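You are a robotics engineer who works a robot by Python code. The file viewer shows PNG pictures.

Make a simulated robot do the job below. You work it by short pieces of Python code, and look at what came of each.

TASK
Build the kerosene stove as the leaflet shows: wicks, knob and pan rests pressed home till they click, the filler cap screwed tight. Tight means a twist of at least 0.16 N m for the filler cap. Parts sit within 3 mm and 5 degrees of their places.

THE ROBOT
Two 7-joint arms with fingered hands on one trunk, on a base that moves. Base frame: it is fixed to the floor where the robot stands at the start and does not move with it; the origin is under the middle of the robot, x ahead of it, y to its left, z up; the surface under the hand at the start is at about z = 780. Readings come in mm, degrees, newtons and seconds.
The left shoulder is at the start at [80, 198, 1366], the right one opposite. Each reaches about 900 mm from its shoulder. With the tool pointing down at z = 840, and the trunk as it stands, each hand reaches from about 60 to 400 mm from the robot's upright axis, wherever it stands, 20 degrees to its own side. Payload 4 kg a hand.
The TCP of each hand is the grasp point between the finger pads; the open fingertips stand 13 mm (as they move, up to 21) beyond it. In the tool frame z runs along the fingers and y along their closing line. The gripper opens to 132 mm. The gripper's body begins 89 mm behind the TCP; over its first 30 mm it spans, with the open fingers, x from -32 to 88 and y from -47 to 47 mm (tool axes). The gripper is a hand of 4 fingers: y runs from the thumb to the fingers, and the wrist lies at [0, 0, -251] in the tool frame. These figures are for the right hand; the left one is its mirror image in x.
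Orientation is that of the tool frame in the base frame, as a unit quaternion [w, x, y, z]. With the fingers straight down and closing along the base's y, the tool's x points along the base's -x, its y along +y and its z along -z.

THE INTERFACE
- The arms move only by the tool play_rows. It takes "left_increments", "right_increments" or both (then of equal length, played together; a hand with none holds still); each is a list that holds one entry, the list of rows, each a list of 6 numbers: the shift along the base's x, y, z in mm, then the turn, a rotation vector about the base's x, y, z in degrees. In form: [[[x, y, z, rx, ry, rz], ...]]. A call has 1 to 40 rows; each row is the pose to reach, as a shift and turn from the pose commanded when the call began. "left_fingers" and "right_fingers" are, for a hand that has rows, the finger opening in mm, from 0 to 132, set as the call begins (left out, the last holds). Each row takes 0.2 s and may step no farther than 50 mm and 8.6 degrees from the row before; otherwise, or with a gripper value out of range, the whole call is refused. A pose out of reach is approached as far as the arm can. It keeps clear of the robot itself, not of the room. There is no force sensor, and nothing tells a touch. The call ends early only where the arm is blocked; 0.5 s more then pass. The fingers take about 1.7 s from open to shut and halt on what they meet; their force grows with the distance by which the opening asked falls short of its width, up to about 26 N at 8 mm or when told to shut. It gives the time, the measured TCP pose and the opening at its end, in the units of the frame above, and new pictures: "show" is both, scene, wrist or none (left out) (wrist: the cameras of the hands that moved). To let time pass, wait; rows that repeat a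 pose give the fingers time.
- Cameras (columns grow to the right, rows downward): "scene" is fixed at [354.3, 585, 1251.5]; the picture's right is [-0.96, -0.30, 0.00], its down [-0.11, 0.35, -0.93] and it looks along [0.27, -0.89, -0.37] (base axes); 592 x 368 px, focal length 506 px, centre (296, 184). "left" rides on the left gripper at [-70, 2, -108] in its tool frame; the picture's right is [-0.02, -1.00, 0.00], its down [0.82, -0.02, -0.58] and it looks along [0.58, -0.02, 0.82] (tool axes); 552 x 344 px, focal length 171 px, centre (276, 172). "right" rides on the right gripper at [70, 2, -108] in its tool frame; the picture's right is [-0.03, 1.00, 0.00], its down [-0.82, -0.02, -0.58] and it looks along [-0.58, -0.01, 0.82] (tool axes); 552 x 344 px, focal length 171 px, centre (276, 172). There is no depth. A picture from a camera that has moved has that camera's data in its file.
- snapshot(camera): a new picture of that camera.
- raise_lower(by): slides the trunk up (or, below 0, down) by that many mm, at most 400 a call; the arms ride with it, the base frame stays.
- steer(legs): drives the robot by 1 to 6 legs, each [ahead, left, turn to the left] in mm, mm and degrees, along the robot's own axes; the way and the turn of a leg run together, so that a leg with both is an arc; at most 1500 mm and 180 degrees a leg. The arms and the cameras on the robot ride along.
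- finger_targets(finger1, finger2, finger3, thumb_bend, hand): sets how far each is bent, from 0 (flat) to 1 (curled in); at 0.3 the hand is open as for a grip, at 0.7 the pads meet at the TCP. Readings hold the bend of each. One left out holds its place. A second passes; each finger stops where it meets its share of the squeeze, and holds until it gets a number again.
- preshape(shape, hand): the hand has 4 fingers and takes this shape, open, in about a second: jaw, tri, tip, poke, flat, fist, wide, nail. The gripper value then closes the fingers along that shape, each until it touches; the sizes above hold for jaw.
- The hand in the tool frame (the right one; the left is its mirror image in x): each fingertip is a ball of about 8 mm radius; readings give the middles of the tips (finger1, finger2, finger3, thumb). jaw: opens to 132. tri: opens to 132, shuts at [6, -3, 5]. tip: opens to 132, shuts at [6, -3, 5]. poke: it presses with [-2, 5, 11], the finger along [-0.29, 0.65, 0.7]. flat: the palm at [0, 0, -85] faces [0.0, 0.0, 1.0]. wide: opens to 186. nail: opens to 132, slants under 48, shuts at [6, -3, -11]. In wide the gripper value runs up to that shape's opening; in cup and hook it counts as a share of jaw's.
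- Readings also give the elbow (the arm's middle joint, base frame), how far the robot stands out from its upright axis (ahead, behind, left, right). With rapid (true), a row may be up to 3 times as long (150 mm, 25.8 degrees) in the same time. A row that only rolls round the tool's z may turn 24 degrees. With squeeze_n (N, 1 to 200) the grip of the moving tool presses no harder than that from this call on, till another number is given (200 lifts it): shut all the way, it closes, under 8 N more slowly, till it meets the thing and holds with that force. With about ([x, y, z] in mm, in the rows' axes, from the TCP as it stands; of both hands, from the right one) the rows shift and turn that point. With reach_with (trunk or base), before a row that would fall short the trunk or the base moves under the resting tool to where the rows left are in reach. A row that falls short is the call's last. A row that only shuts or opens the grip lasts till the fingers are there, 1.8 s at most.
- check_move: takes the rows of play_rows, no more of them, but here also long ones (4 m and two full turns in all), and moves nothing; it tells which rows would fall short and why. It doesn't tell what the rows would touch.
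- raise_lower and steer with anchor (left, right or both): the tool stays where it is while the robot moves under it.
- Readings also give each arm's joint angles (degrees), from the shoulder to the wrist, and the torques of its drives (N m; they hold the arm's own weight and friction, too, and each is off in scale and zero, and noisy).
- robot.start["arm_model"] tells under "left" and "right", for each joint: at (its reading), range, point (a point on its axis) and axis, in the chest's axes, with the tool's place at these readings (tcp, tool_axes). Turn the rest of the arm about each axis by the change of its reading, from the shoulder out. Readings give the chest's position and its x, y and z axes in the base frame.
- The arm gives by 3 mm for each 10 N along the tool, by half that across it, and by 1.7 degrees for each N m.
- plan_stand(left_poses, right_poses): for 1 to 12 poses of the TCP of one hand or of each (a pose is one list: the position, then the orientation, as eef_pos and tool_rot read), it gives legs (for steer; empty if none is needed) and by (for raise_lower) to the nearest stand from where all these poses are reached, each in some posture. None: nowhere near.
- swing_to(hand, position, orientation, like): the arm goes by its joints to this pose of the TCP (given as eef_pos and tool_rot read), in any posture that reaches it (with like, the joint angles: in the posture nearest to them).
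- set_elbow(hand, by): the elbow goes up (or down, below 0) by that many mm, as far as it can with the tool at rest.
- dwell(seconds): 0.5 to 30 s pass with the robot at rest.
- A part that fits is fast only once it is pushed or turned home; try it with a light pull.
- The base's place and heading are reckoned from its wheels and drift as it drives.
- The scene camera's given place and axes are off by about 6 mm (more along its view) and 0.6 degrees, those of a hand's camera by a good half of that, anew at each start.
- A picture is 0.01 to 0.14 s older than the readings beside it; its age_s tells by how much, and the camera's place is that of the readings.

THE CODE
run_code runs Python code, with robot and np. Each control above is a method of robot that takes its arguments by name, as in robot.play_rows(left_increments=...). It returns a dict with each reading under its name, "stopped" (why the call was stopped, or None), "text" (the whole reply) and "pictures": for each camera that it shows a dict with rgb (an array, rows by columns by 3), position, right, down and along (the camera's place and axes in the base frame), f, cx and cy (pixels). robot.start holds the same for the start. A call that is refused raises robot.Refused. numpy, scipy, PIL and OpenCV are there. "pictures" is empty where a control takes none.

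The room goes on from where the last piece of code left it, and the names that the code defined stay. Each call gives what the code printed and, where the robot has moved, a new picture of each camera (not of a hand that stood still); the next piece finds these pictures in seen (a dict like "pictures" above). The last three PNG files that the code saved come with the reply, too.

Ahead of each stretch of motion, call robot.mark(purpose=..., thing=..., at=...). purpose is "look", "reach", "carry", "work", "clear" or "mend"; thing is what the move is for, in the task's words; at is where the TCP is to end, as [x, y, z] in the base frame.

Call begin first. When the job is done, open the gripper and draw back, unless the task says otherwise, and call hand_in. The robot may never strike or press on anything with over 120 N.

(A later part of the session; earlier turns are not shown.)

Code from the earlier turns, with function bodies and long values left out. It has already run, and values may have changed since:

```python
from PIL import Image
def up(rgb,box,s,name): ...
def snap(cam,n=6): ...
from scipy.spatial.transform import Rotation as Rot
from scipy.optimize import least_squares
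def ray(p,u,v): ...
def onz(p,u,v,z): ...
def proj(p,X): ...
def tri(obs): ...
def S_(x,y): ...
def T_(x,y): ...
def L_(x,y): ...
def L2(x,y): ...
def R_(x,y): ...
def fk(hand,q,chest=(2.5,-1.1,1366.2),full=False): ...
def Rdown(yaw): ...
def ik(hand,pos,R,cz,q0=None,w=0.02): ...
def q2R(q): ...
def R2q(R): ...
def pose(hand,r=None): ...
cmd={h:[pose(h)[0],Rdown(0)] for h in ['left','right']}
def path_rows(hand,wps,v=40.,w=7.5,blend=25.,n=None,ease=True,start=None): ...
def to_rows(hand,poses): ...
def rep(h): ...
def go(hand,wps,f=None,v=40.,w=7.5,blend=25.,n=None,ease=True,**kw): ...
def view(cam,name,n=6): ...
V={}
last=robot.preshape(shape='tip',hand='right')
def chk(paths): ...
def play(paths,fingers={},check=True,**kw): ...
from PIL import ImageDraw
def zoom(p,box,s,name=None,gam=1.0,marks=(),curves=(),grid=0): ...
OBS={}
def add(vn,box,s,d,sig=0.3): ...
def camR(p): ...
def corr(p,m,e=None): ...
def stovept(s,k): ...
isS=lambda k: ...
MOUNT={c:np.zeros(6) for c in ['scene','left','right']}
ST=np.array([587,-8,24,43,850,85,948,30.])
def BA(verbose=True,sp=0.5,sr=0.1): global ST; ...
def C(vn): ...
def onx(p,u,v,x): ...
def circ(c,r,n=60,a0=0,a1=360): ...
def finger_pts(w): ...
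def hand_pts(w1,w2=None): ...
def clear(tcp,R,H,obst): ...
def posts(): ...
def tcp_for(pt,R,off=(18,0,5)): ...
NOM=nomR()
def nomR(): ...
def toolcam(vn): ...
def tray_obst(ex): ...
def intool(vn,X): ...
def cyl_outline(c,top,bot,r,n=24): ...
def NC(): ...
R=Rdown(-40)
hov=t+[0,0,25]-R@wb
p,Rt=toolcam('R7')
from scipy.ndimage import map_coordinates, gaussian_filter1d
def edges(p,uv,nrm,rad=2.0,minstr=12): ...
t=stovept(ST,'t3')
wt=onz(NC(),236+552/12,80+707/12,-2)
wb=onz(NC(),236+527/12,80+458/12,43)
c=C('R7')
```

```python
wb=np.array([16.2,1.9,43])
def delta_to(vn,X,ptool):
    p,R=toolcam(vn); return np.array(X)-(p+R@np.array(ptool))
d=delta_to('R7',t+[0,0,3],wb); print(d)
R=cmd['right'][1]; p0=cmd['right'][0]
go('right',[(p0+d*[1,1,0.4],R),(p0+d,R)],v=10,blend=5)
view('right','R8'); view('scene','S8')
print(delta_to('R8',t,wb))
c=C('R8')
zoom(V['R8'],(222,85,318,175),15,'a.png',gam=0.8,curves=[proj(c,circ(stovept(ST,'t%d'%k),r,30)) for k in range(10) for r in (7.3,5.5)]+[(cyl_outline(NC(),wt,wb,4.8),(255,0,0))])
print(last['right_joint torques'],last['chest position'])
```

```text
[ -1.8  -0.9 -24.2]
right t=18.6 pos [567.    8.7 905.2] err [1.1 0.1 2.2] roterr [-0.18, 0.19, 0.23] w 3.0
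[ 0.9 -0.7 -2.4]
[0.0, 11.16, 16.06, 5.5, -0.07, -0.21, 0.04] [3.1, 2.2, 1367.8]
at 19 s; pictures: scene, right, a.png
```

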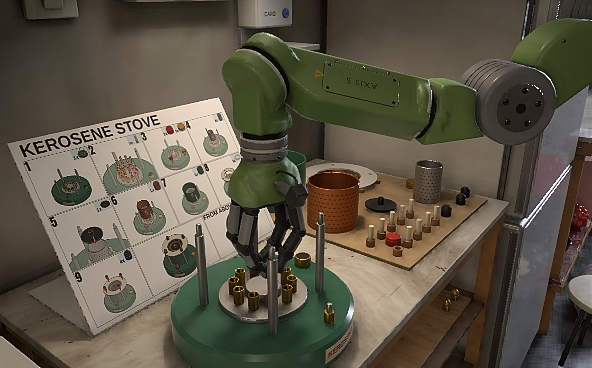

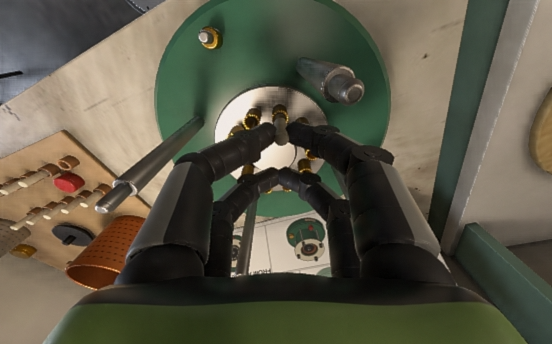

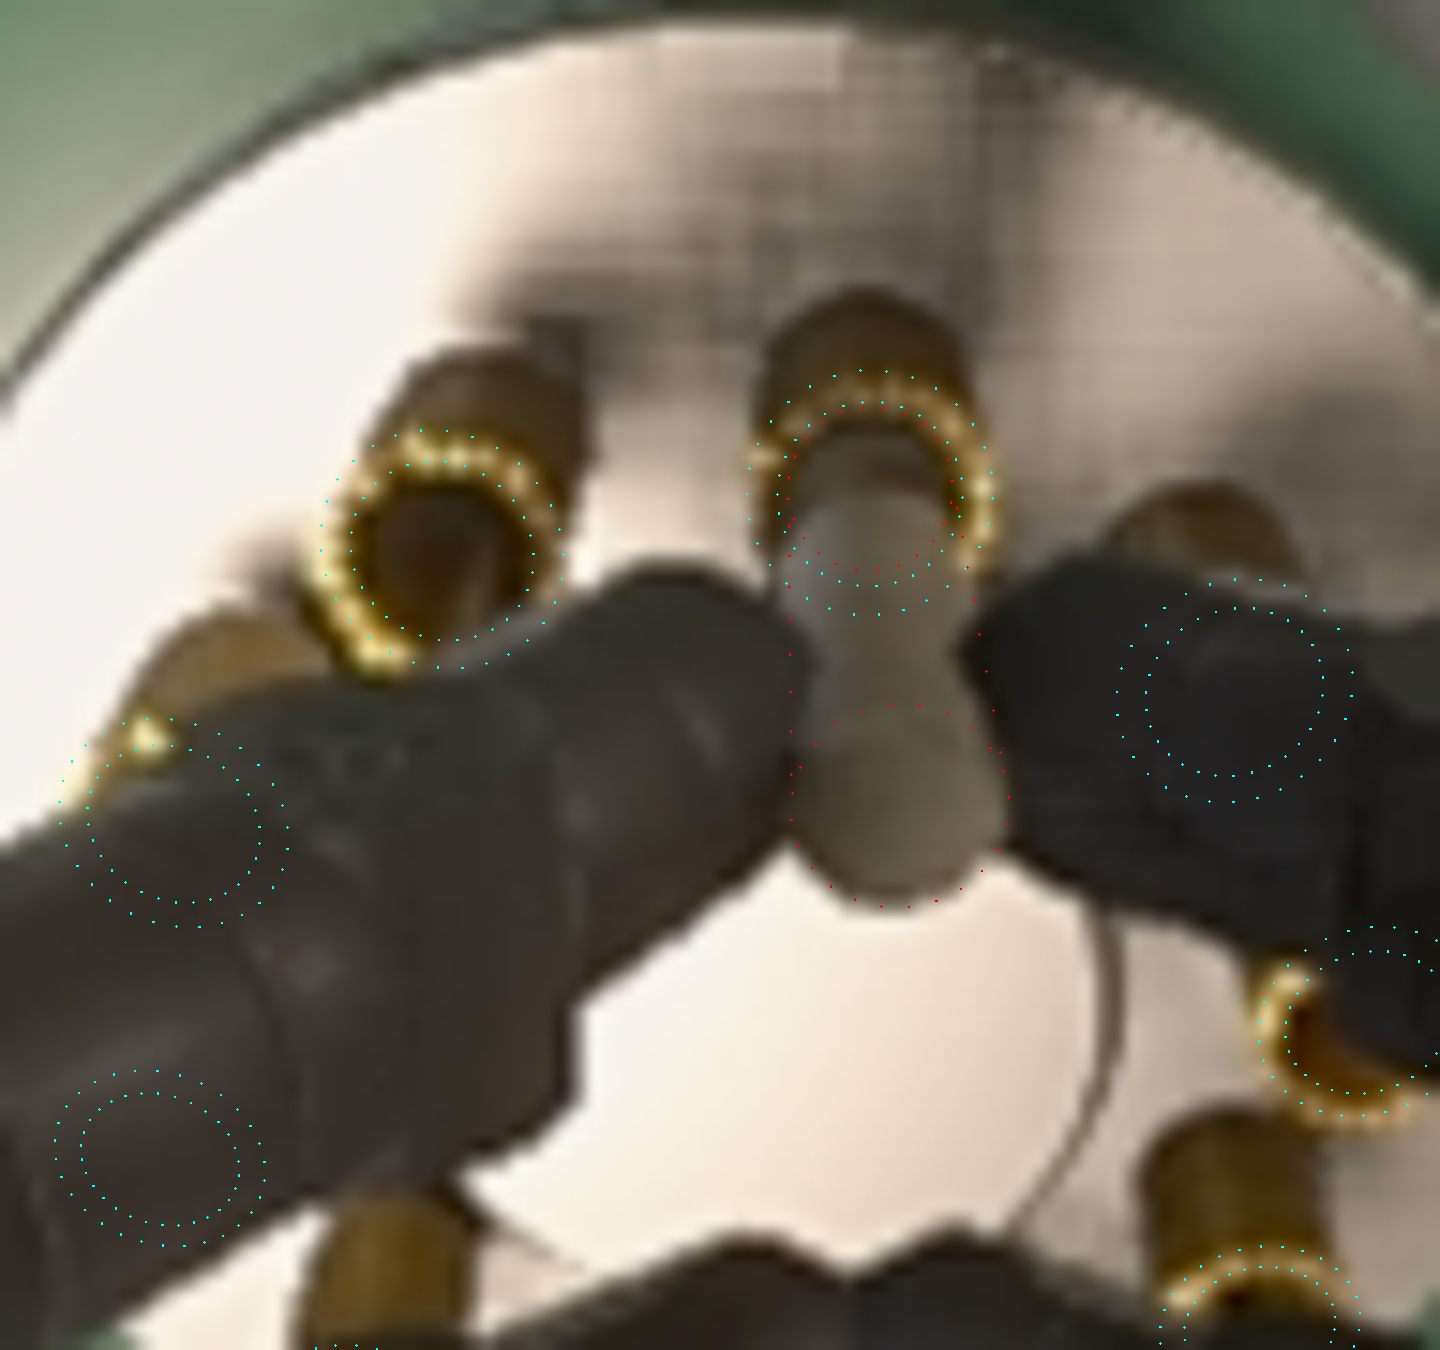

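```python
d=delta_to('R8',t,wb); d2=delta_to('R8',t+[0,0,45],wt); print(d,d2)
R=cmd['right'][1]; p0=cmd['right'][0].copy()
robot.mark(purpose='work',thing='wick',at=(p0+d-[0,0,22]).tolist())
k=np.array([.8,.8,1])
mouth=p0+d*k; axis=p0+d2*k; axis[2]=mouth[2]
play({'right':[(mouth+[0,0,0.5],R),(mouth-[0,0,3],R),((mouth+axis)/2-[0,0,8],R),(axis-[0,0,13],R),(axis-[0,0,16],R)]})
def st(name,box=(222,85,318,175),s=12):
    view('right',name); print('cam tool',toolcam(name)[0],'cam-cmd',toolcam(name)[0]-cmd['right'][0],'torq',last['right_joint torques'],'tips',last['right_fingertips'])
st('R9'); view('scene','S9')
c=C('R9')
zoom(V['R9'],(222,85,318,175),12,'a.png',gam=0.8,curves=[proj(c,circ(stovept(ST,'t%d'%k),r,30)) for k in range(10) for r in (7.3,)]+[(cyl_outline(NC(),wt,wb,4.8),(255,0,0))])
```

```text
[ 0.9 -0.7 -2.4] [ 0.9 -1.7 -2.4]
right t=19.9 pos [566.3   8.4 884.8] err [-0.3  1.2  0.2] roterr [-0.18, 0.19, 0.23] w 3.0
cam tool [567.9   8.6 886.1] cam-cmd [1.3 1.4 1.5] torq [0.26, 11.57, 15.84, 5.29, -0.06, -0.27, 0.04] tips [[17.9, 13.2, 5.4], [-18.4, 5.3, 4.1], [-17.9, -4.7, 3.9], [17.7, -7.4, 5.4]]
at 20 s; pictures: scene, right, a.png
```

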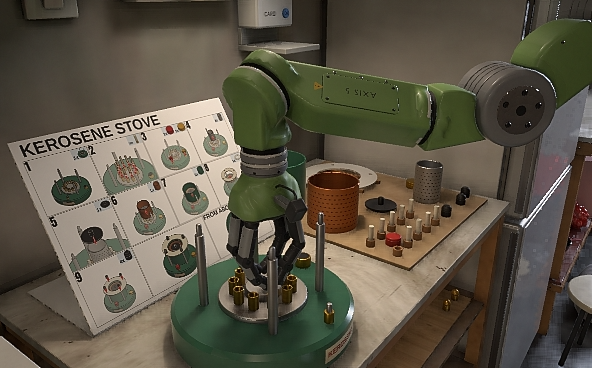

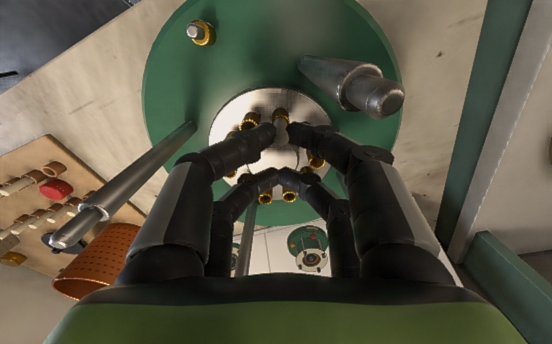

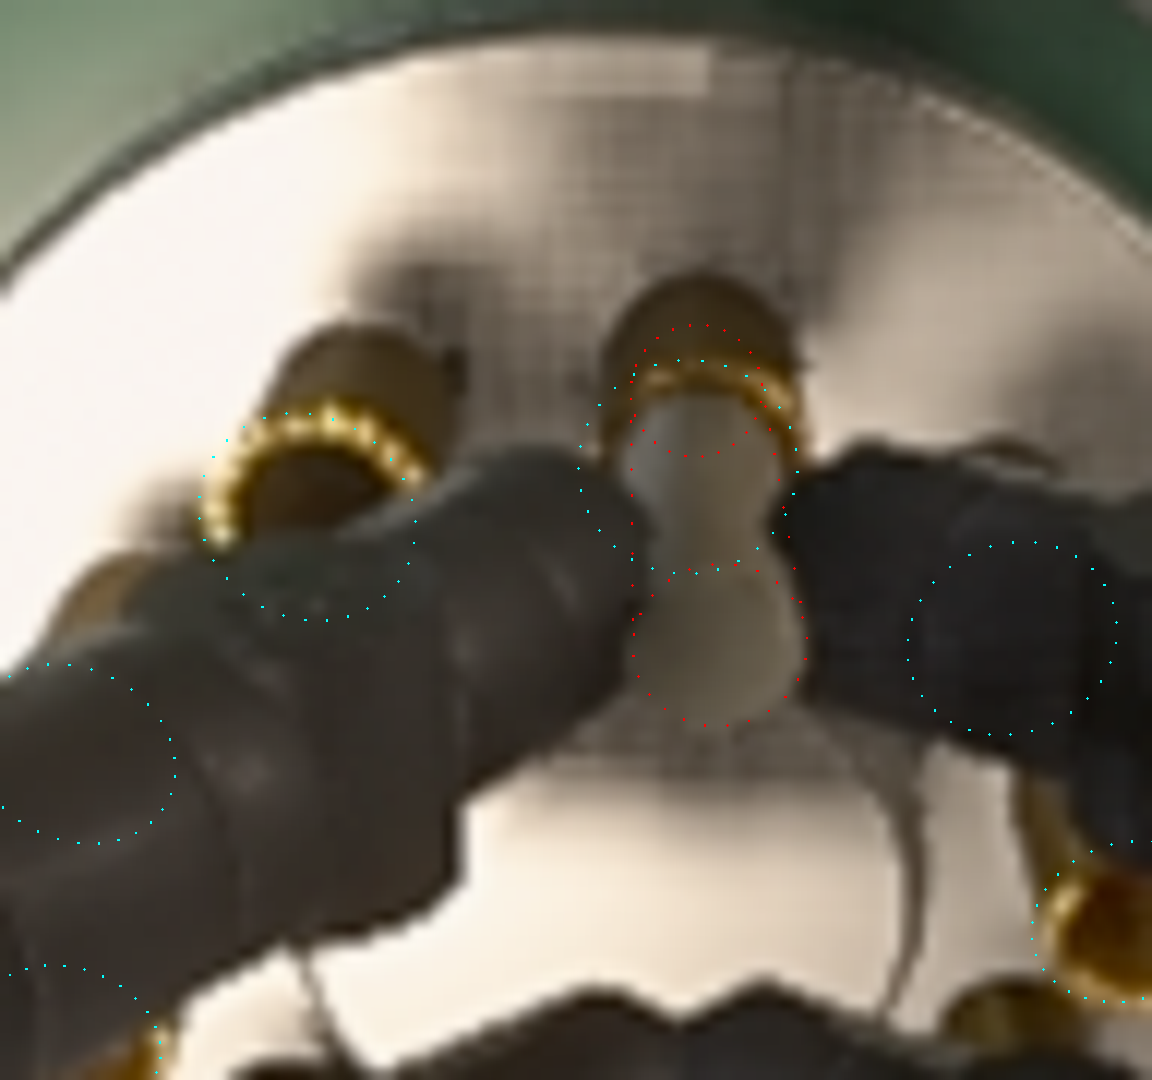

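```python
def jac(hand,q):
    p0,_=fk(hand,q); return np.array([(fk(hand,q+np.eye(7)[i]*0.01)[0]-p0)/np.radians(0.01)/1000 for i in range(7)])
tq0=np.array([0.13,11.4,15.95,5.4,-0.06,-0.24,0.04])
def force(tq0,hand='right'):
    J=jac(hand,np.array(last[hand+'_joint angles'])); dt=np.array(last[hand+'_joint torques'])-tq0
    w=1/np.array([.3,.3,.3,.2,.08,.08,1])
    F=np.linalg.lstsq(-J*w[:,None],dt*w,rcond=None)[0]
    return F, float(-(J[1:4,2]@dt[1:4])/(J[1:4,2]@J[1:4,2]))
p0=cmd['right'][0].copy()
play({'right':[(p0-[0,0,3],R),(p0-[0,0,6],R),(p0-[0,0,8],R),(p0-[0,0,9],R)]})
st('R10'); print(force(tq0)); view('scene','S10')
c=C('R10')
zoom(V['R10'],(222,85,318,175),12,'a.png',gam=0.8,curves=[proj(c,circ(stovept(ST,'t%d'%k),r,30)) for k in range(10) for r in (7.3,)]+[(cyl_outline(NC(),wt,wb,4.8),(255,0,0))])
```

```text
right t=20.9 pos [568.3   8.2 876. ] err [1.7 1.  0.4] roterr [-0.18, 0.19, 0.23] w 3.0
cam tool [567.6   9.5 877.1] cam-cmd [0.9 2.3 1.5] torq [0.0, 11.48, 15.79, 5.34, -0.05, -0.21, -0.02] tips [[17.9, 13.2, 5.4], [-18.4, 5.3, 4.1], [-17.9, -4.7, 3.9], [17.7, -7.4, 5.4]]
(array([ 0.1, -0.1,  0. ]), 0.08206070641187747)
at 21 s; pictures: scene, right, a.png
```

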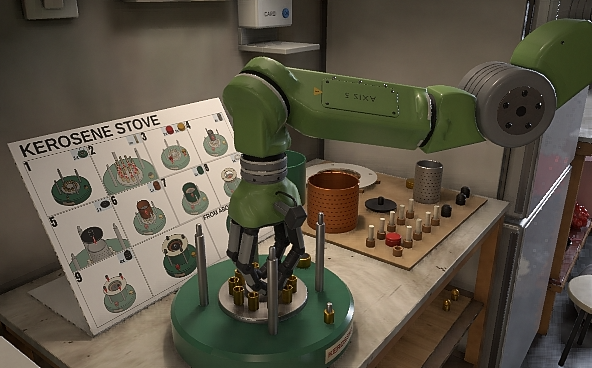

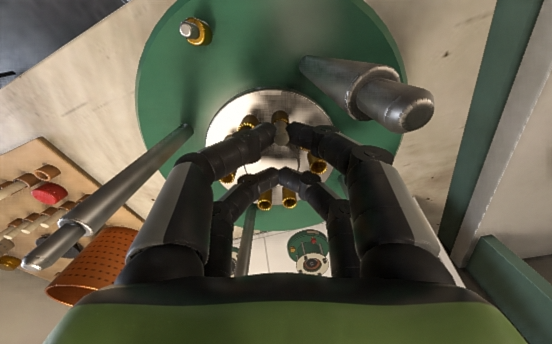

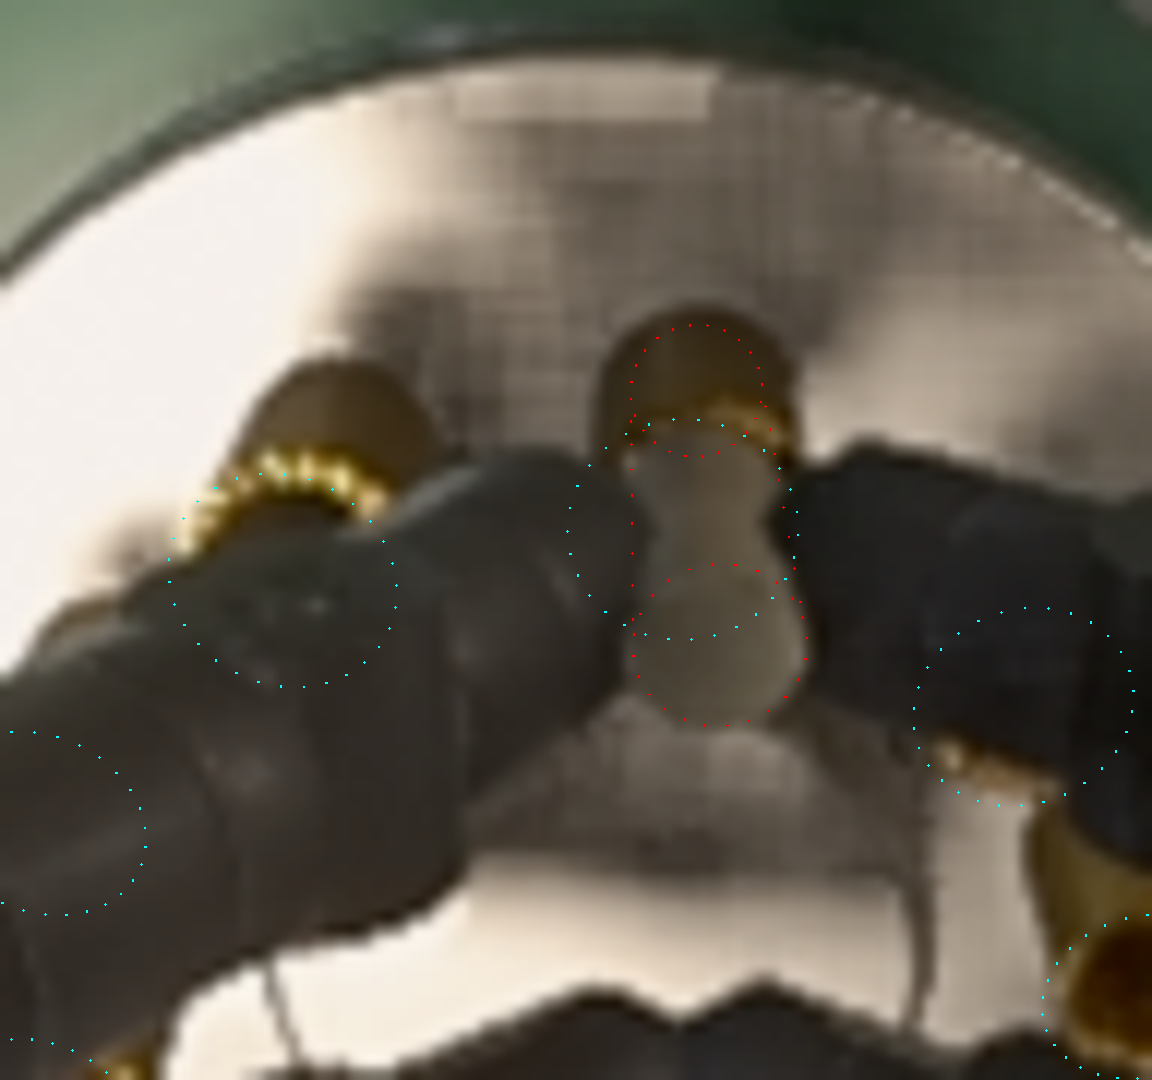

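```python
p0=cmd['right'][0].copy()
play({'right':[(p0-[0,0,1.5],R),(p0-[0,0,3],R)]})
st('R11'); print(force(tq0))
c=C('R11')
zoom(V['R11'],(222,85,318,175),12,'a.png',gam=0.8,curves=[proj(c,circ(stovept(ST,'t%d'%k),r,30)) for k in range(10) for r in (7.3,)]+[(cyl_outline(NC(),wt,wb,4.8),(255,0,0))])
```

```text
right t=21.5 pos [567.9   6.1 874. ] err [ 1.3 -1.1  1.4] roterr [0.0, 0.0, 0.23] w 3.0
cam tool [567.7   7.7 875.3] cam-cmd [1.1 0.4 2.7] torq [0.16, 10.02, 12.78, 3.9, 0.1, -0.25, 0.08] tips [[17.9, 13.2, 5.4], [-18.4, 5.3, 4.1], [-17.9, -4.7, 3.9], [17.7, -7.4, 5.4]]
(array([-0.5, -0.8,  5.3]), 4.563465909995877)
at 22 s; pictures: scene, a.png
```

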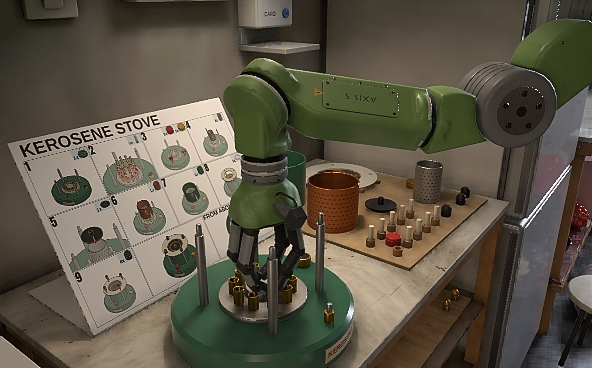

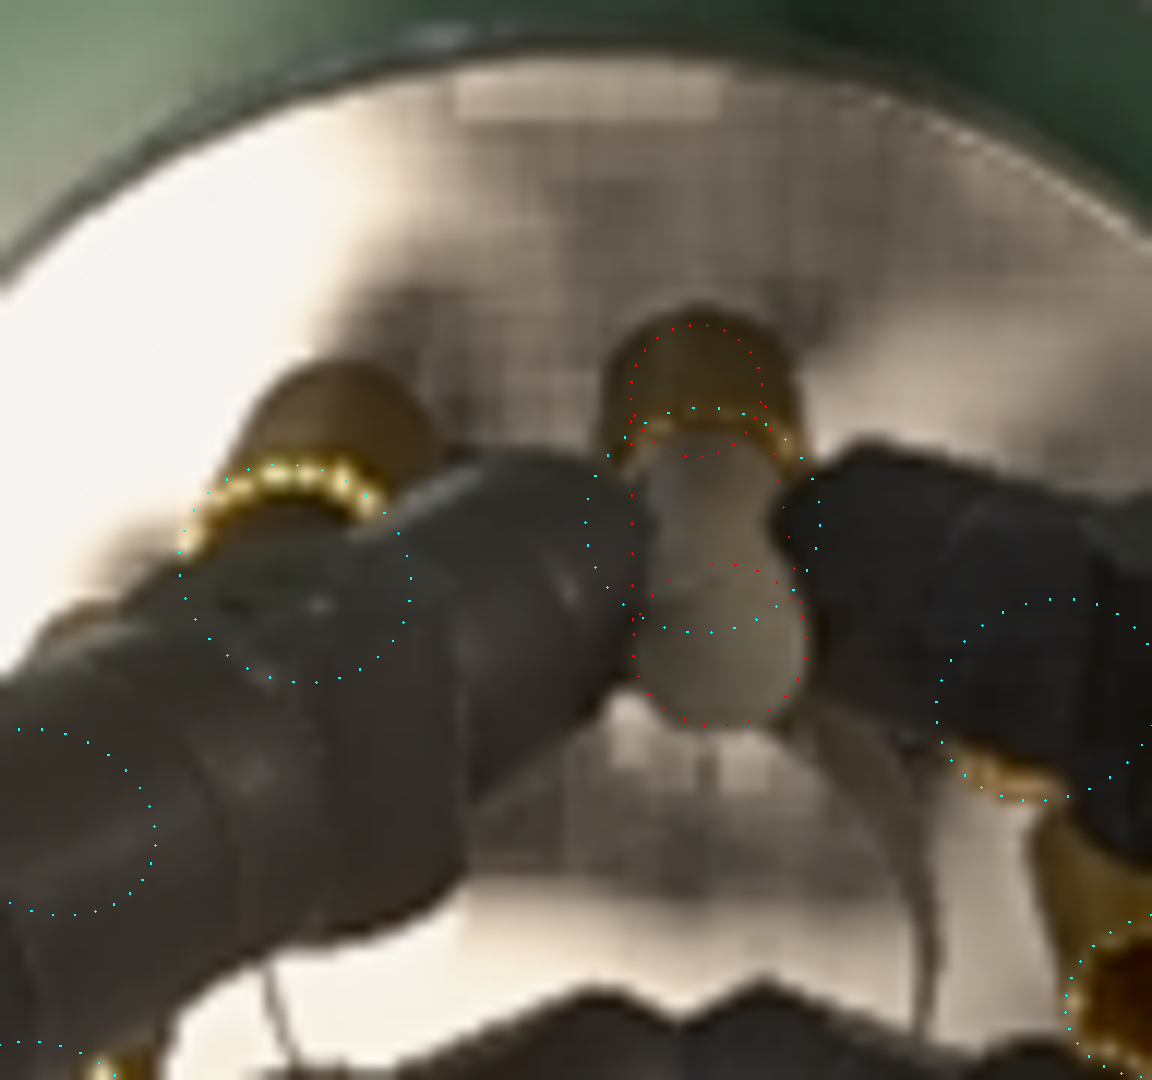

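```python
p0=cmd['right'][0].copy()
play({'right':[(p0-[0,0,1.5],R),(p0-[0,0,3],R)]})
st('R12'); print(force(tq0))
c=C('R12')
zoom(V['R12'],(222,85,318,175),12,'a.png',gam=0.8,curves=[proj(c,circ(stovept(ST,'t%d'%k),r,30)) for k in range(10) for r in (7.3,)]+[(cyl_outline(NC(),wt,wb,4.8),(255,0,0))])
```

```text
right t=22.2 pos [567.9   6.3 873.8] err [ 1.3 -0.9  4.2] roterr [0.25, 0.03, 0.23] w 2.1
cam tool [567.7   7.8 876.1] cam-cmd [1.1 0.5 6.5] torq [-1.2, 8.74, 10.63, 3.1, 0.48, -0.4, 0.12] tips [[17.9, 13.2, 5.4], [-18.4, 5.3, 4.1], [-17.9, -4.7, 3.9], [17.7, -7.4, 5.4]]
(array([-2.2, -3.5, 10.6]), 7.841830455817667)
at 22 s; pictures: scene, a.png
```

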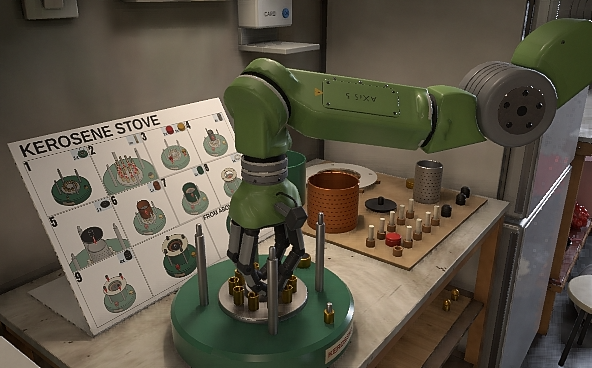

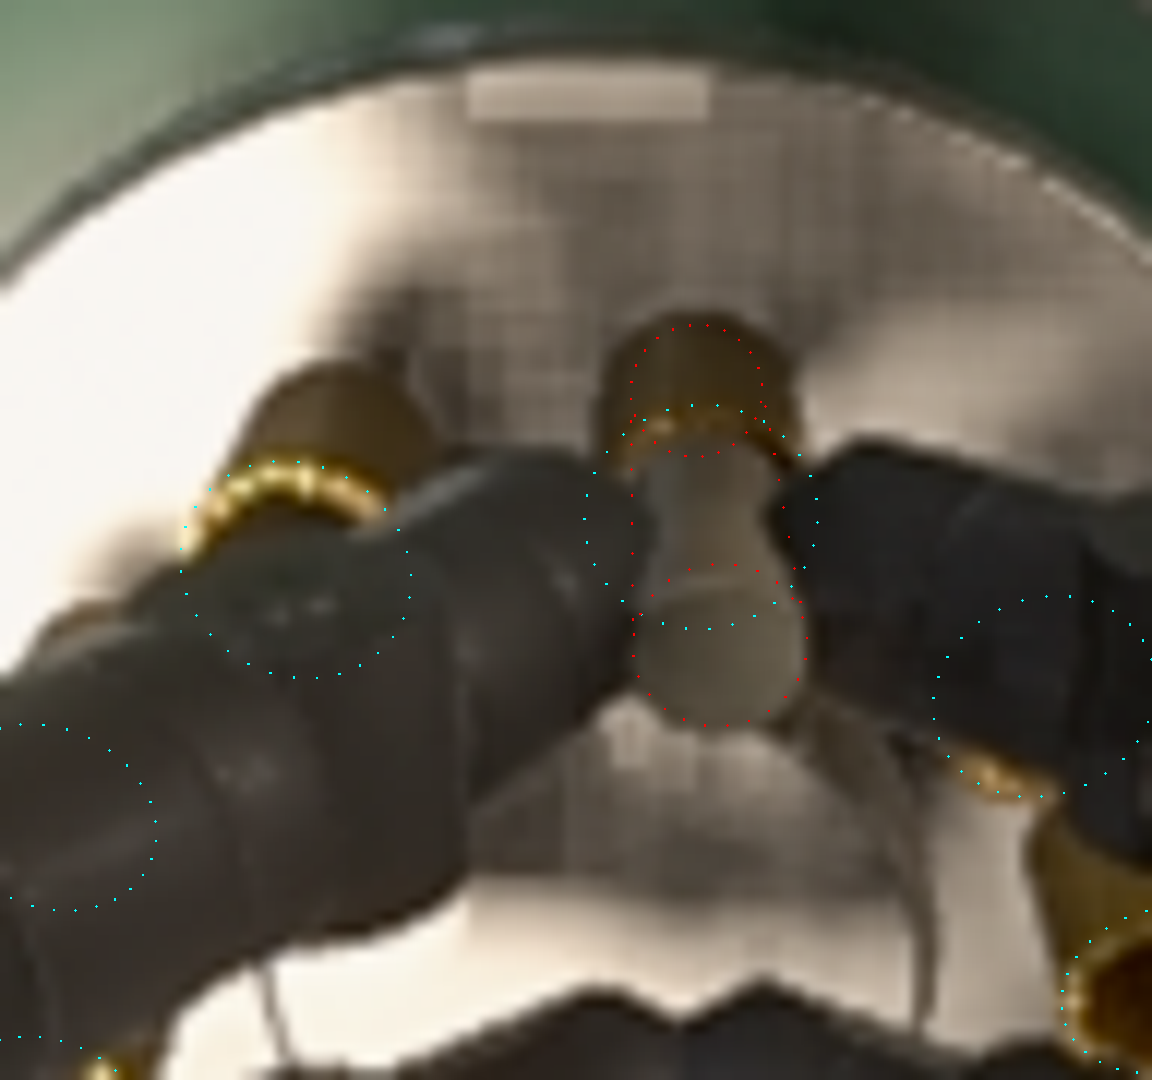

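```python
p0=cmd['right'][0].copy()
play({'right':[(p0+[0,0,3],R),(p0+[0,0,6],R),(p0+[0,0,7.5],R)]})
st('R13'); print(force(tq0))
c=C('R13')
zoom(V['R13'],(222,85,318,175),12,'a.png',gam=0.8,curves=[proj(c,circ(stovept(ST,'t%d'%k),r,30)) for k in range(10) for r in (7.3,)]+[(cyl_outline(NC(),wt,wb,4.8),(255,0,0))])
```

```text
right t=23.1 pos [567.1   5.8 875.6] err [ 0.5 -1.4 -1.5] roterr [0.04, 0.11, 0.12] w 1.5
cam tool [567.2   7.3 877. ] cam-cmd [ 0.5  0.1 -0.1] torq [-1.09, 11.28, 15.89, 5.27, 0.11, 0.47, 0.02] tips [[18.1, 11.5, 5.6], [-18.4, 5.3, 4.1], [-17.9, -4.7, 3.9], [18.0, -7.0, 5.1]]
(array([ 3.6,  0.3, -2.6]), 0.22941005988925928)
at 23 s; pictures: scene, a.png
```

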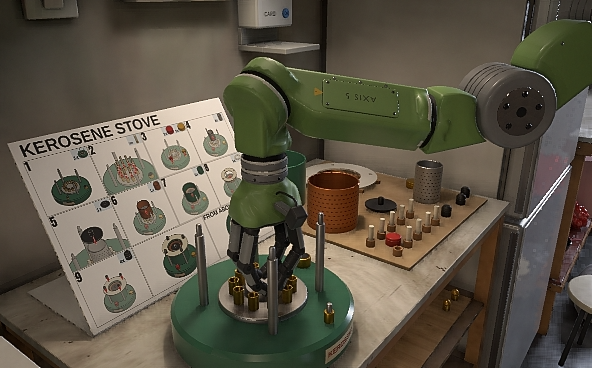

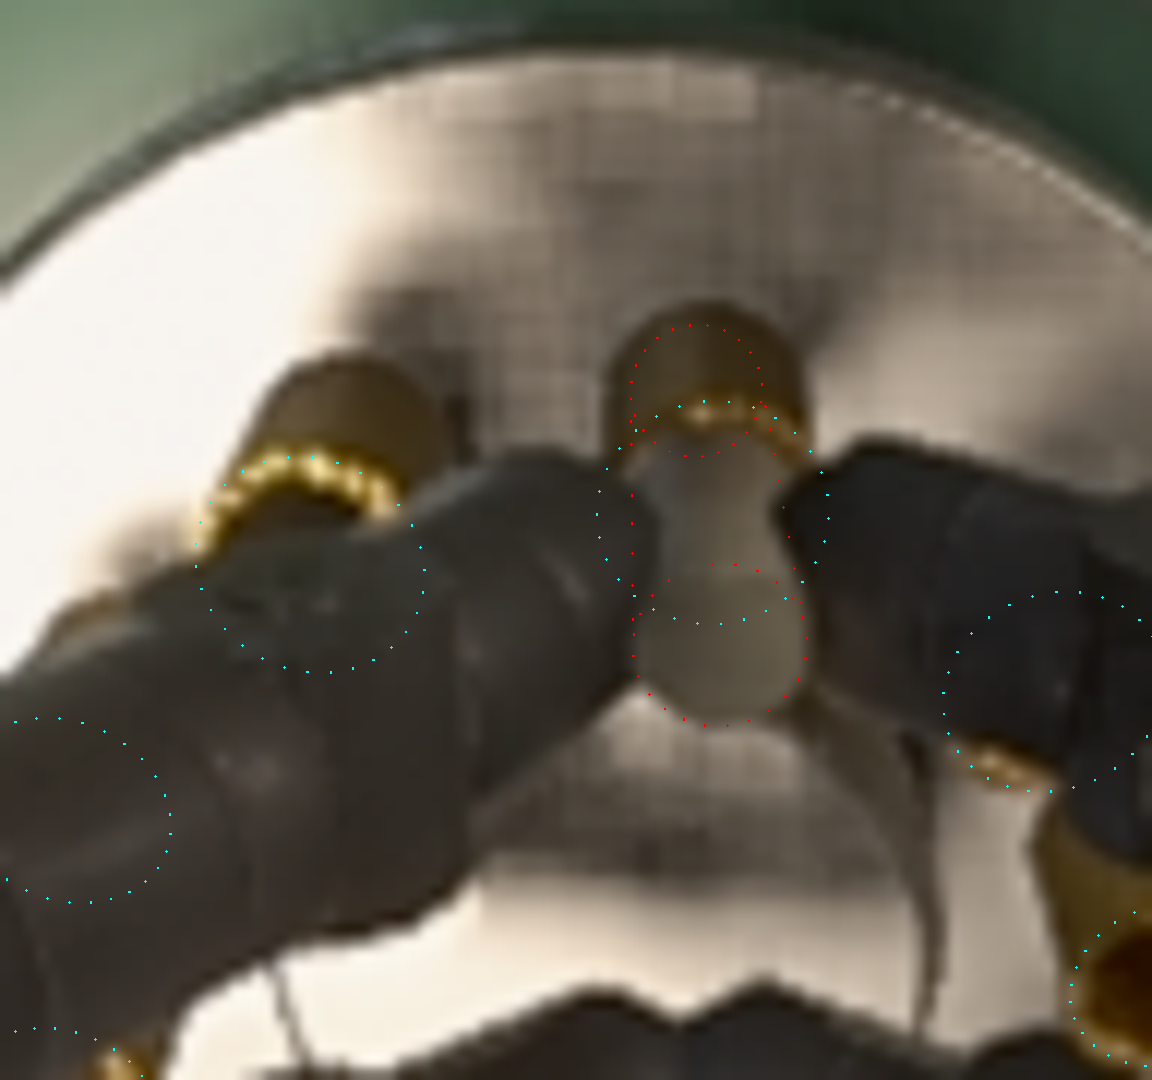

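```python
# hand mask from darkness common to several closed-hand pictures
def handmask(names,thr=105):
    m=np.ones((344,552),bool)
    for n in names: m&=V[n]['rgb'].max(2)<thr+40
    return m
st_=np.stack([V[n]['rgb'].astype(float) for n in ['R5','R6','R7','R9']])
poly=[(0,344),(45,340),(80,298),(116,285),(116,265),(136,190),(148,176),(172,158),(200,146),(232,128),(268,116),(272,108),(290,108),(296,118),(330,122),(345,130),(372,142),(396,148),(398,165),(414,180),(442,245),(442,282),(495,312),(520,344)]
hm=Image.new('L',(552,344),0); ImageDraw.Draw(hm).polygon(poly,fill=255); HM=np.array(hm)>0
SP=dict(rtank=135.,ztank=824.,rplate=65.,zplate=836.5,rpost=6.,rpin=3.5,zsh=939.)
def sil(c,x,y,r,z0,z1,n):
    o=c['position'][:2]-[x,y]; D=np.linalg.norm(o); out=[]
    if D<r*2: return []
    a0=np.arctan2(o[1],o[0]); da=np.arccos(r/D)
    for s in(1,-1):
        a=a0+s*da; P=np.c_[np.full(n,x+r*np.cos(a)),np.full(n,y+r*np.sin(a)),np.linspace(z0,z1,n)]
        out.append((P,np.tile([0,0,1.],(n,1))))
    return out
def circT(c,r,n):
    P=circ(c,r,n); d=P-c; return P,np.c_[-d[:,1],d[:,0],np.zeros(n)]/r
def stove_curves(c,s,sp):
    out=[circT(np.array([s[0],s[1],sp['ztank']]),sp['rtank'],120),circT(np.array([s[0],s[1],sp['zplate']]),sp['rplate'],80)]
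    for k in 'abcd':
        t=stovept(s,'p'+k); out+=sil(c,t[0],t[1],sp['rpost'],842,926,16)
    return out
def pn(c,P,Tn):
    uv=proj(c,P); d=proj(c,P+Tn*0.1)-uv; d/=np.linalg.norm(d,axis=1)[:,None]+1e-12
    return uv,np.c_[d[:,1],-d[:,0]]
def cat(cv): return np.vstack([a for a,b in cv]),np.vstack([b for a,b in cv])
def measure(c,P,Tn,mask=None,rad=2.5,minstr=12):
    uv,n=pn(c,P,Tn); front=(P-c['position'])@c['along']>15
    uv=np.where(front[:,None],uv,-10)
    t,s,ok=edges(V[c['name']],uv,n,rad,minstr)
    if mask is not None:
        ii=np.clip(uv.astype(int),0,[mask.shape[1]-1,mask.shape[0]-1]); ok&=~mask[ii[:,1],ii[:,0]]
    return uv+n*t[:,None],n,ok
def wcorr(c,e):
    q=dict(c); Rr=Rot.from_rotvec(e[3:],degrees=True).as_matrix()
    q.update(position=c['position']+e[:3],right=Rr@c['right'],down=Rr@c['down'],along=Rr@c['along']); return q
def fit_stove_params(names):
    keys=['rtank','ztank','rplate','zplate','rpost']; E=np.zeros((len(names),6)); C0=[corr(V[n],MOUNT['right']) for n in names]
    s=ST.copy(); sp=dict(SP)
    for it,rad in enumerate([4,2.5,1.5]):
        ms=[measure(wcorr(c,e),*cat(stove_curves(wcorr(c,e),s,sp)),HM,rad) for c,e in zip(C0,E)]
        def un(x):
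            s2=s.copy(); s2[[0,1,5,7]]=x[:4]; sp2=dict(sp); sp2.update(zip(keys,x[4:9])); return s2,sp2,x[9:].reshape(-1,6)
        def f(x):
            s2,sp2,E2=un(x); r=[]
            for c,e,(m,n,ok) in zip(C0,E2,ms):
                cc=wcorr(c,e); P,_=cat(stove_curves(cc,s2,sp2)); r.append((((proj(cc,P)-m)*n).sum(1))[ok]/0.3); r.append(e/[.7,.7,.7,.1,.1,.1])
            return np.concatenate(r)
        o=least_squares(f,np.r_[s[[0,1,5,7]],[sp[k] for k in keys],E.ravel()],loss='cauchy')
        s,sp,E=un(o.x)
    return s,sp,E,C0,ms,o
names=['R7','R8','R9','R10','R11','R12','R13']
s,sp,E,C0,ms,o=fit_stove_params(names)
with np.printoptions(precision=2):
    print(s,sp,np.median(np.abs(o.fun))*0.3)
    for n,c,e in zip(names,C0,E):
        cc=wcorr(c,e); Rt=camR(cc)@camR(NC()).T; p=cc['position']-Rt@NC()['position']
        print(n,e,'tool',p,'read',V[n]['tp'],'wickpt',p+Rt@wt)
cc=wcorr(C0[2],E[2]); m,n_,ok=ms[2]
zoom(V['R9'],(40,0,440,260),3.5,'a.png',curves=[proj(cc,cat(stove_curves(cc,s,sp))[0]),(m[ok],(255,0,0))])
```

```text
Traceback (most recent call last):
  File "code30", line 56, in <module>
    s,sp,E,C0,ms,o=fit_stove_params(names)
                   ~~~~~~~~~~~~~~~~^^^^^^^
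  File "code30", line 52, in fit_stove_params
    o=least_squares(f,np.r_[s[[0,1,5,7]],[sp[k] for k in keys],E.ravel()],loss='cauchy')
  File "code30", line 50, in f
    cc=wcorr(c,e); P,_=cat(stove_curves(cc,s2,sp2)); r.append((((proj(cc,P)-m)*n).sum(1))[ok]/0.3); r.append(e/[.7,.7,.7,.1,.1,.1])
                                                                 ~~~~~~~~~~^~
ValueError: operands could not be broadcast together with shapes (296,2) (328,2)
at 23 s; pictures: none, as the robot has not moved
```

```python
def sil(c,x,y,r,z0,z1,n):
    o=c['position'][:2]-[x,y]; D=np.linalg.norm(o); out=[]
    a0=np.arctan2(o[1],o[0]); da=np.arccos(min(r/D,0.9))
    for s in(1,-1):
        a=a0+s*da; P=np.c_[np.full(n,x+r*np.cos(a)),np.full(n,y+r*np.sin(a)),np.linspace(z0,z1,n)]
        out.append((P,np.tile([0,0,1.],(n,1))))
    return out
s,sp,E,C0,ms,o=fit_stove_params(names)
with np.printoptions(precision=2):
    print(s,sp,np.median(np.abs(o.fun))*0.3)
    for n,c,e in zip(names,C0,E):
        cc=wcorr(c,e); Rt=camR(cc)@camR(NC()).T; p=cc['position']-Rt@NC()['position']
        print(n,e,'tool',p,'read',V[n]['tp'],'wickpt',p+Rt@wt)
cc=wcorr(C0[2],E[2]); m,n_,ok=ms[2]
zoom(V['R9'],(40,0,440,260),3.5,'a.png',curves=[proj(cc,cat(stove_curves(cc,s,sp))[0]),(m[ok],(255,0,0))])
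```

```text
[581.41 -11.64  20.55  41.99 859.09  84.27 954.83  29.7 ] {'rtank': np.float64(131.561822215489), 'ztank': np.float64(824.4234605998432), 'rplate': np.float64(63.651856773689175), 'zplate': np.float64(839.4410497138216), 'rpost': np.float64(6.334384324548954), 'rpin': 3.5, 'zsh': 939.0} 0.10936879766245232
R7 [-0.18 -0.05 -0.11  0.35  0.25  0.06] tool [568.5    9.69 928.53] read [569.4  10.3 928. ] wickpt [557.27  22.33 930.6 ]
R8 [-0.09  0.61  0.29  0.29  0.31 -0.04] tool [565.8    9.93 904.34] read [567.    8.7 905.2] wickpt [554.59  22.58 906.43]
R9 [-0.32 -0.39 -0.36  0.21  0.3  -0.  ] tool [567.02   8.62 885.3 ] read [566.3   8.4 884.8] wickpt [555.82  21.29 887.38]
R10 [ 0.2  -1.31  0.27  0.34  0.27 -0.05] tool [567.22   8.77 876.89] read [568.3   8.2 876. ] wickpt [556.01  21.44 878.96]
R11 [0.21 0.21 0.42 0.25 0.35 0.02] tool [567.28   8.35 875.2 ] read [567.9   6.1 874. ] wickpt [556.08  21.02 877.29]
R12 [-0.1   0.15 -0.69  0.3   0.18 -0.02] tool [567.27   8.46 875.02] read [567.9   6.3 873.8] wickpt [556.05  21.11 877.13]
R13 [ 0.28 -0.04 -0.05  0.4   0.25  0.05] tool [567.03   8.09 876.47] read [567.1   5.8 875.6] wickpt [555.82  20.75 878.55]
at 23 s; pictures: a.png
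```

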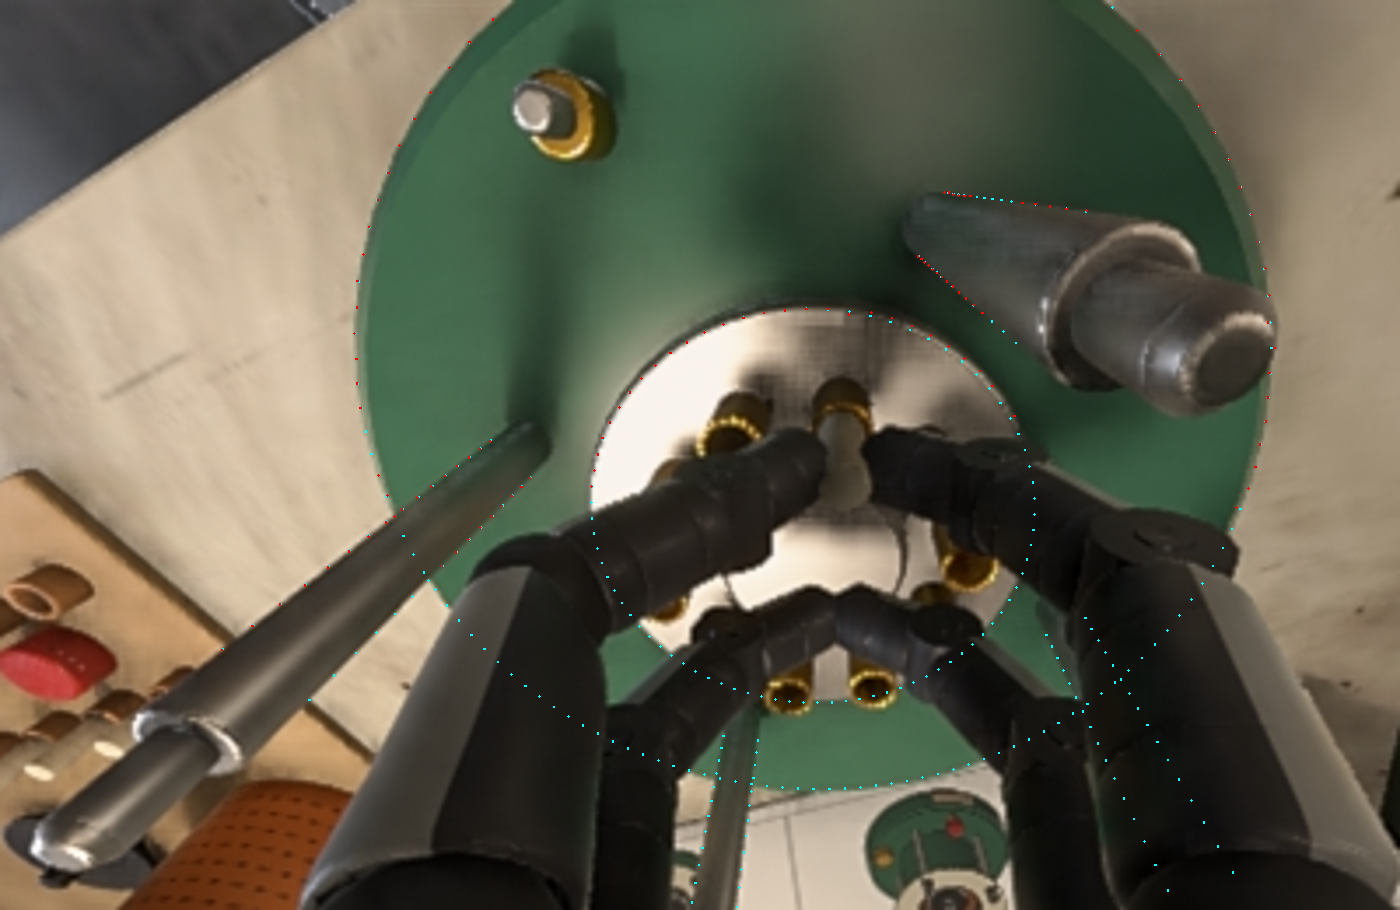

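```python
ST2,SP2=s.copy(),dict(sp); EB=E[:,3:].mean(0)
def locate(vn,s=None,sp=None,mask=None,show=None,rotb=None):
    s=ST2 if s is None else s; sp=sp or SP2; mask=HM if mask is None else mask
    c0=corr(V[vn],MOUNT['right']); c0=wcorr(c0,np.r_[0,0,0,EB if rotb is None else rotb]); e=np.zeros(6)
    for rad in [4,2,1.2]:
        cc=wcorr(c0,e); m,n,ok=measure(cc,*cat(stove_curves(cc,s,sp)),mask,rad)
        def f(e):
            cc=wcorr(c0,e); P,_=cat(stove_curves(cc,s,sp))
            return np.r_[((proj(cc,P)-m)*n).sum(1)[ok]/0.3,e/[.8,.8,.8,.1,.1,.1]]
        o=least_squares(f,e,loss='cauchy'); e=o.x
    cc=wcorr(c0,e); Rt=camR(cc)@camR(NC()).T; p=cc['position']-Rt@NC()['position']
    V[vn]['loc']=(p,Rt,cc)
    with np.printoptions(precision=2): print(vn,'e',e,'n',ok.sum(),'med',round(np.median(np.abs(o.fun))*0.3,2),'tool',p,'tool-cmd',p-cmd['right'][0])
    return p,Rt,cc
p0=cmd['right'][0].copy()
play({'right':[(p0+[0,0,2],R)]})
st('R14'); print(force(tq0)); p,Rt,c=locate('R14')
zoom(V['R14'],(222,85,318,175),12,'a.png',gam=0.8,curves=[(cyl_outline(NC(),wt,wb,4.8),(255,0,0))])
```

```text
right t=23.8 pos [567.1   9.  879.6] err [0.5 1.8 0.5] roterr [0.0, 0.0, 0.12] w 1.6
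cam tool [567.1   7.4 879.5] cam-cmd [0.4 0.2 0.4] torq [0.49, 11.78, 15.02, 4.88, -0.03, -0.23, 0.11] tips [[18.1, 11.5, 5.6], [-18.4, 5.3, 4.1], [-17.9, -4.7, 3.9], [18.0, -7.0, 5.1]]
(array([-0.1, -0. ,  0.9]), 0.6499826315755753)
R14 e [ 0.04  1.02  0.89  0.02 -0.08 -0.14] n 105 med 0.11 tool [566.63   8.91 880.  ] tool-cmd [-0.    1.66  0.92]
at 24 s; pictures: scene, right, a.png
```

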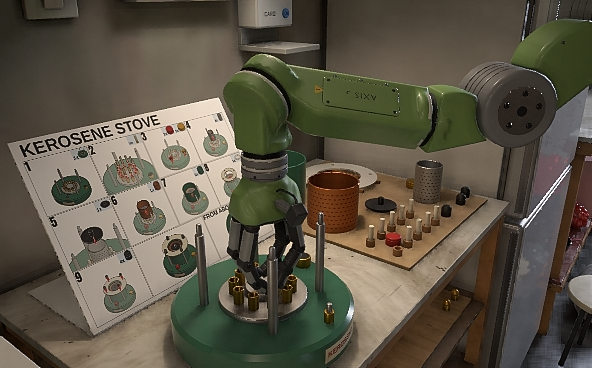

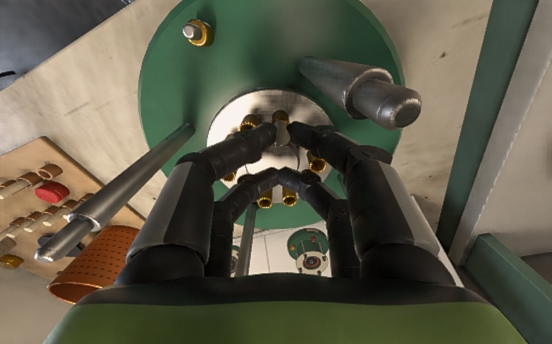

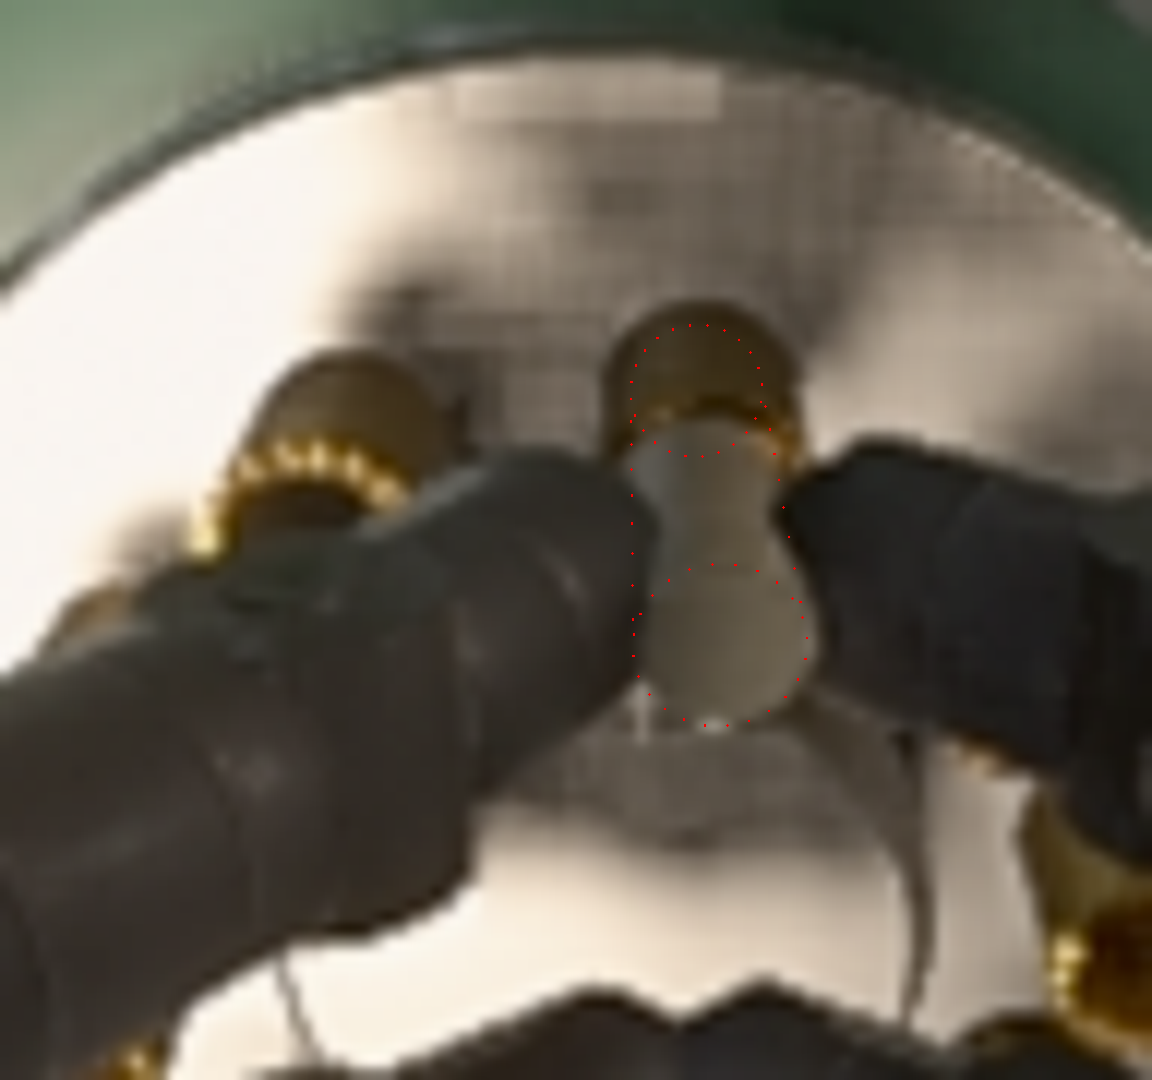

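```python
p0=cmd['right'][0].copy()+[0.3,-0.6,0]; print(p0)
robot.mark(purpose='work',thing='wick',at=[p0[0],p0[1],875])
Z=lambda z:(np.array([p0[0],p0[1],z]),R)
play({'right':[Z(z) for z in [886,895,899,899,895,888,881,876,873,871,869.3]]})
st('R15'); print(force(tq0)); p,Rt,c=locate('R15')
zoom(V['R15'],(222,85,318,175),12,'a.png',gam=0.8,curves=[(cyl_outline(NC(),wt,wb,4.8),(255,0,0))])
```

```text
[566.9   6.6 879.1]
right t=26.1 pos [568.    7.6 875. ] err [1.1 1.  5.7] roterr [0.15, 0.07, 0.12] w 1.6
cam tool [567.9   7.3 875.1] cam-cmd [1.  0.6 5.8] torq [0.2, 8.21, 11.35, 3.5, -0.27, -0.77, 0.07] tips [[18.1, 12.3, 4.8], [-18.4, 5.3, 4.1], [-17.9, -4.7, 3.9], [18.0, -7.0, 5.1]]
(array([-2.8, -0.5,  9.7]), 7.568884923892957)
R15 e [ 0.02  0.2   0.64  0.04  0.04 -0.01] n 103 med 0.11 tool [567.36   8.1  875.2 ] tool-cmd [0.42 1.46 5.9 ]
at 26 s; pictures: scene, right, a.png
```

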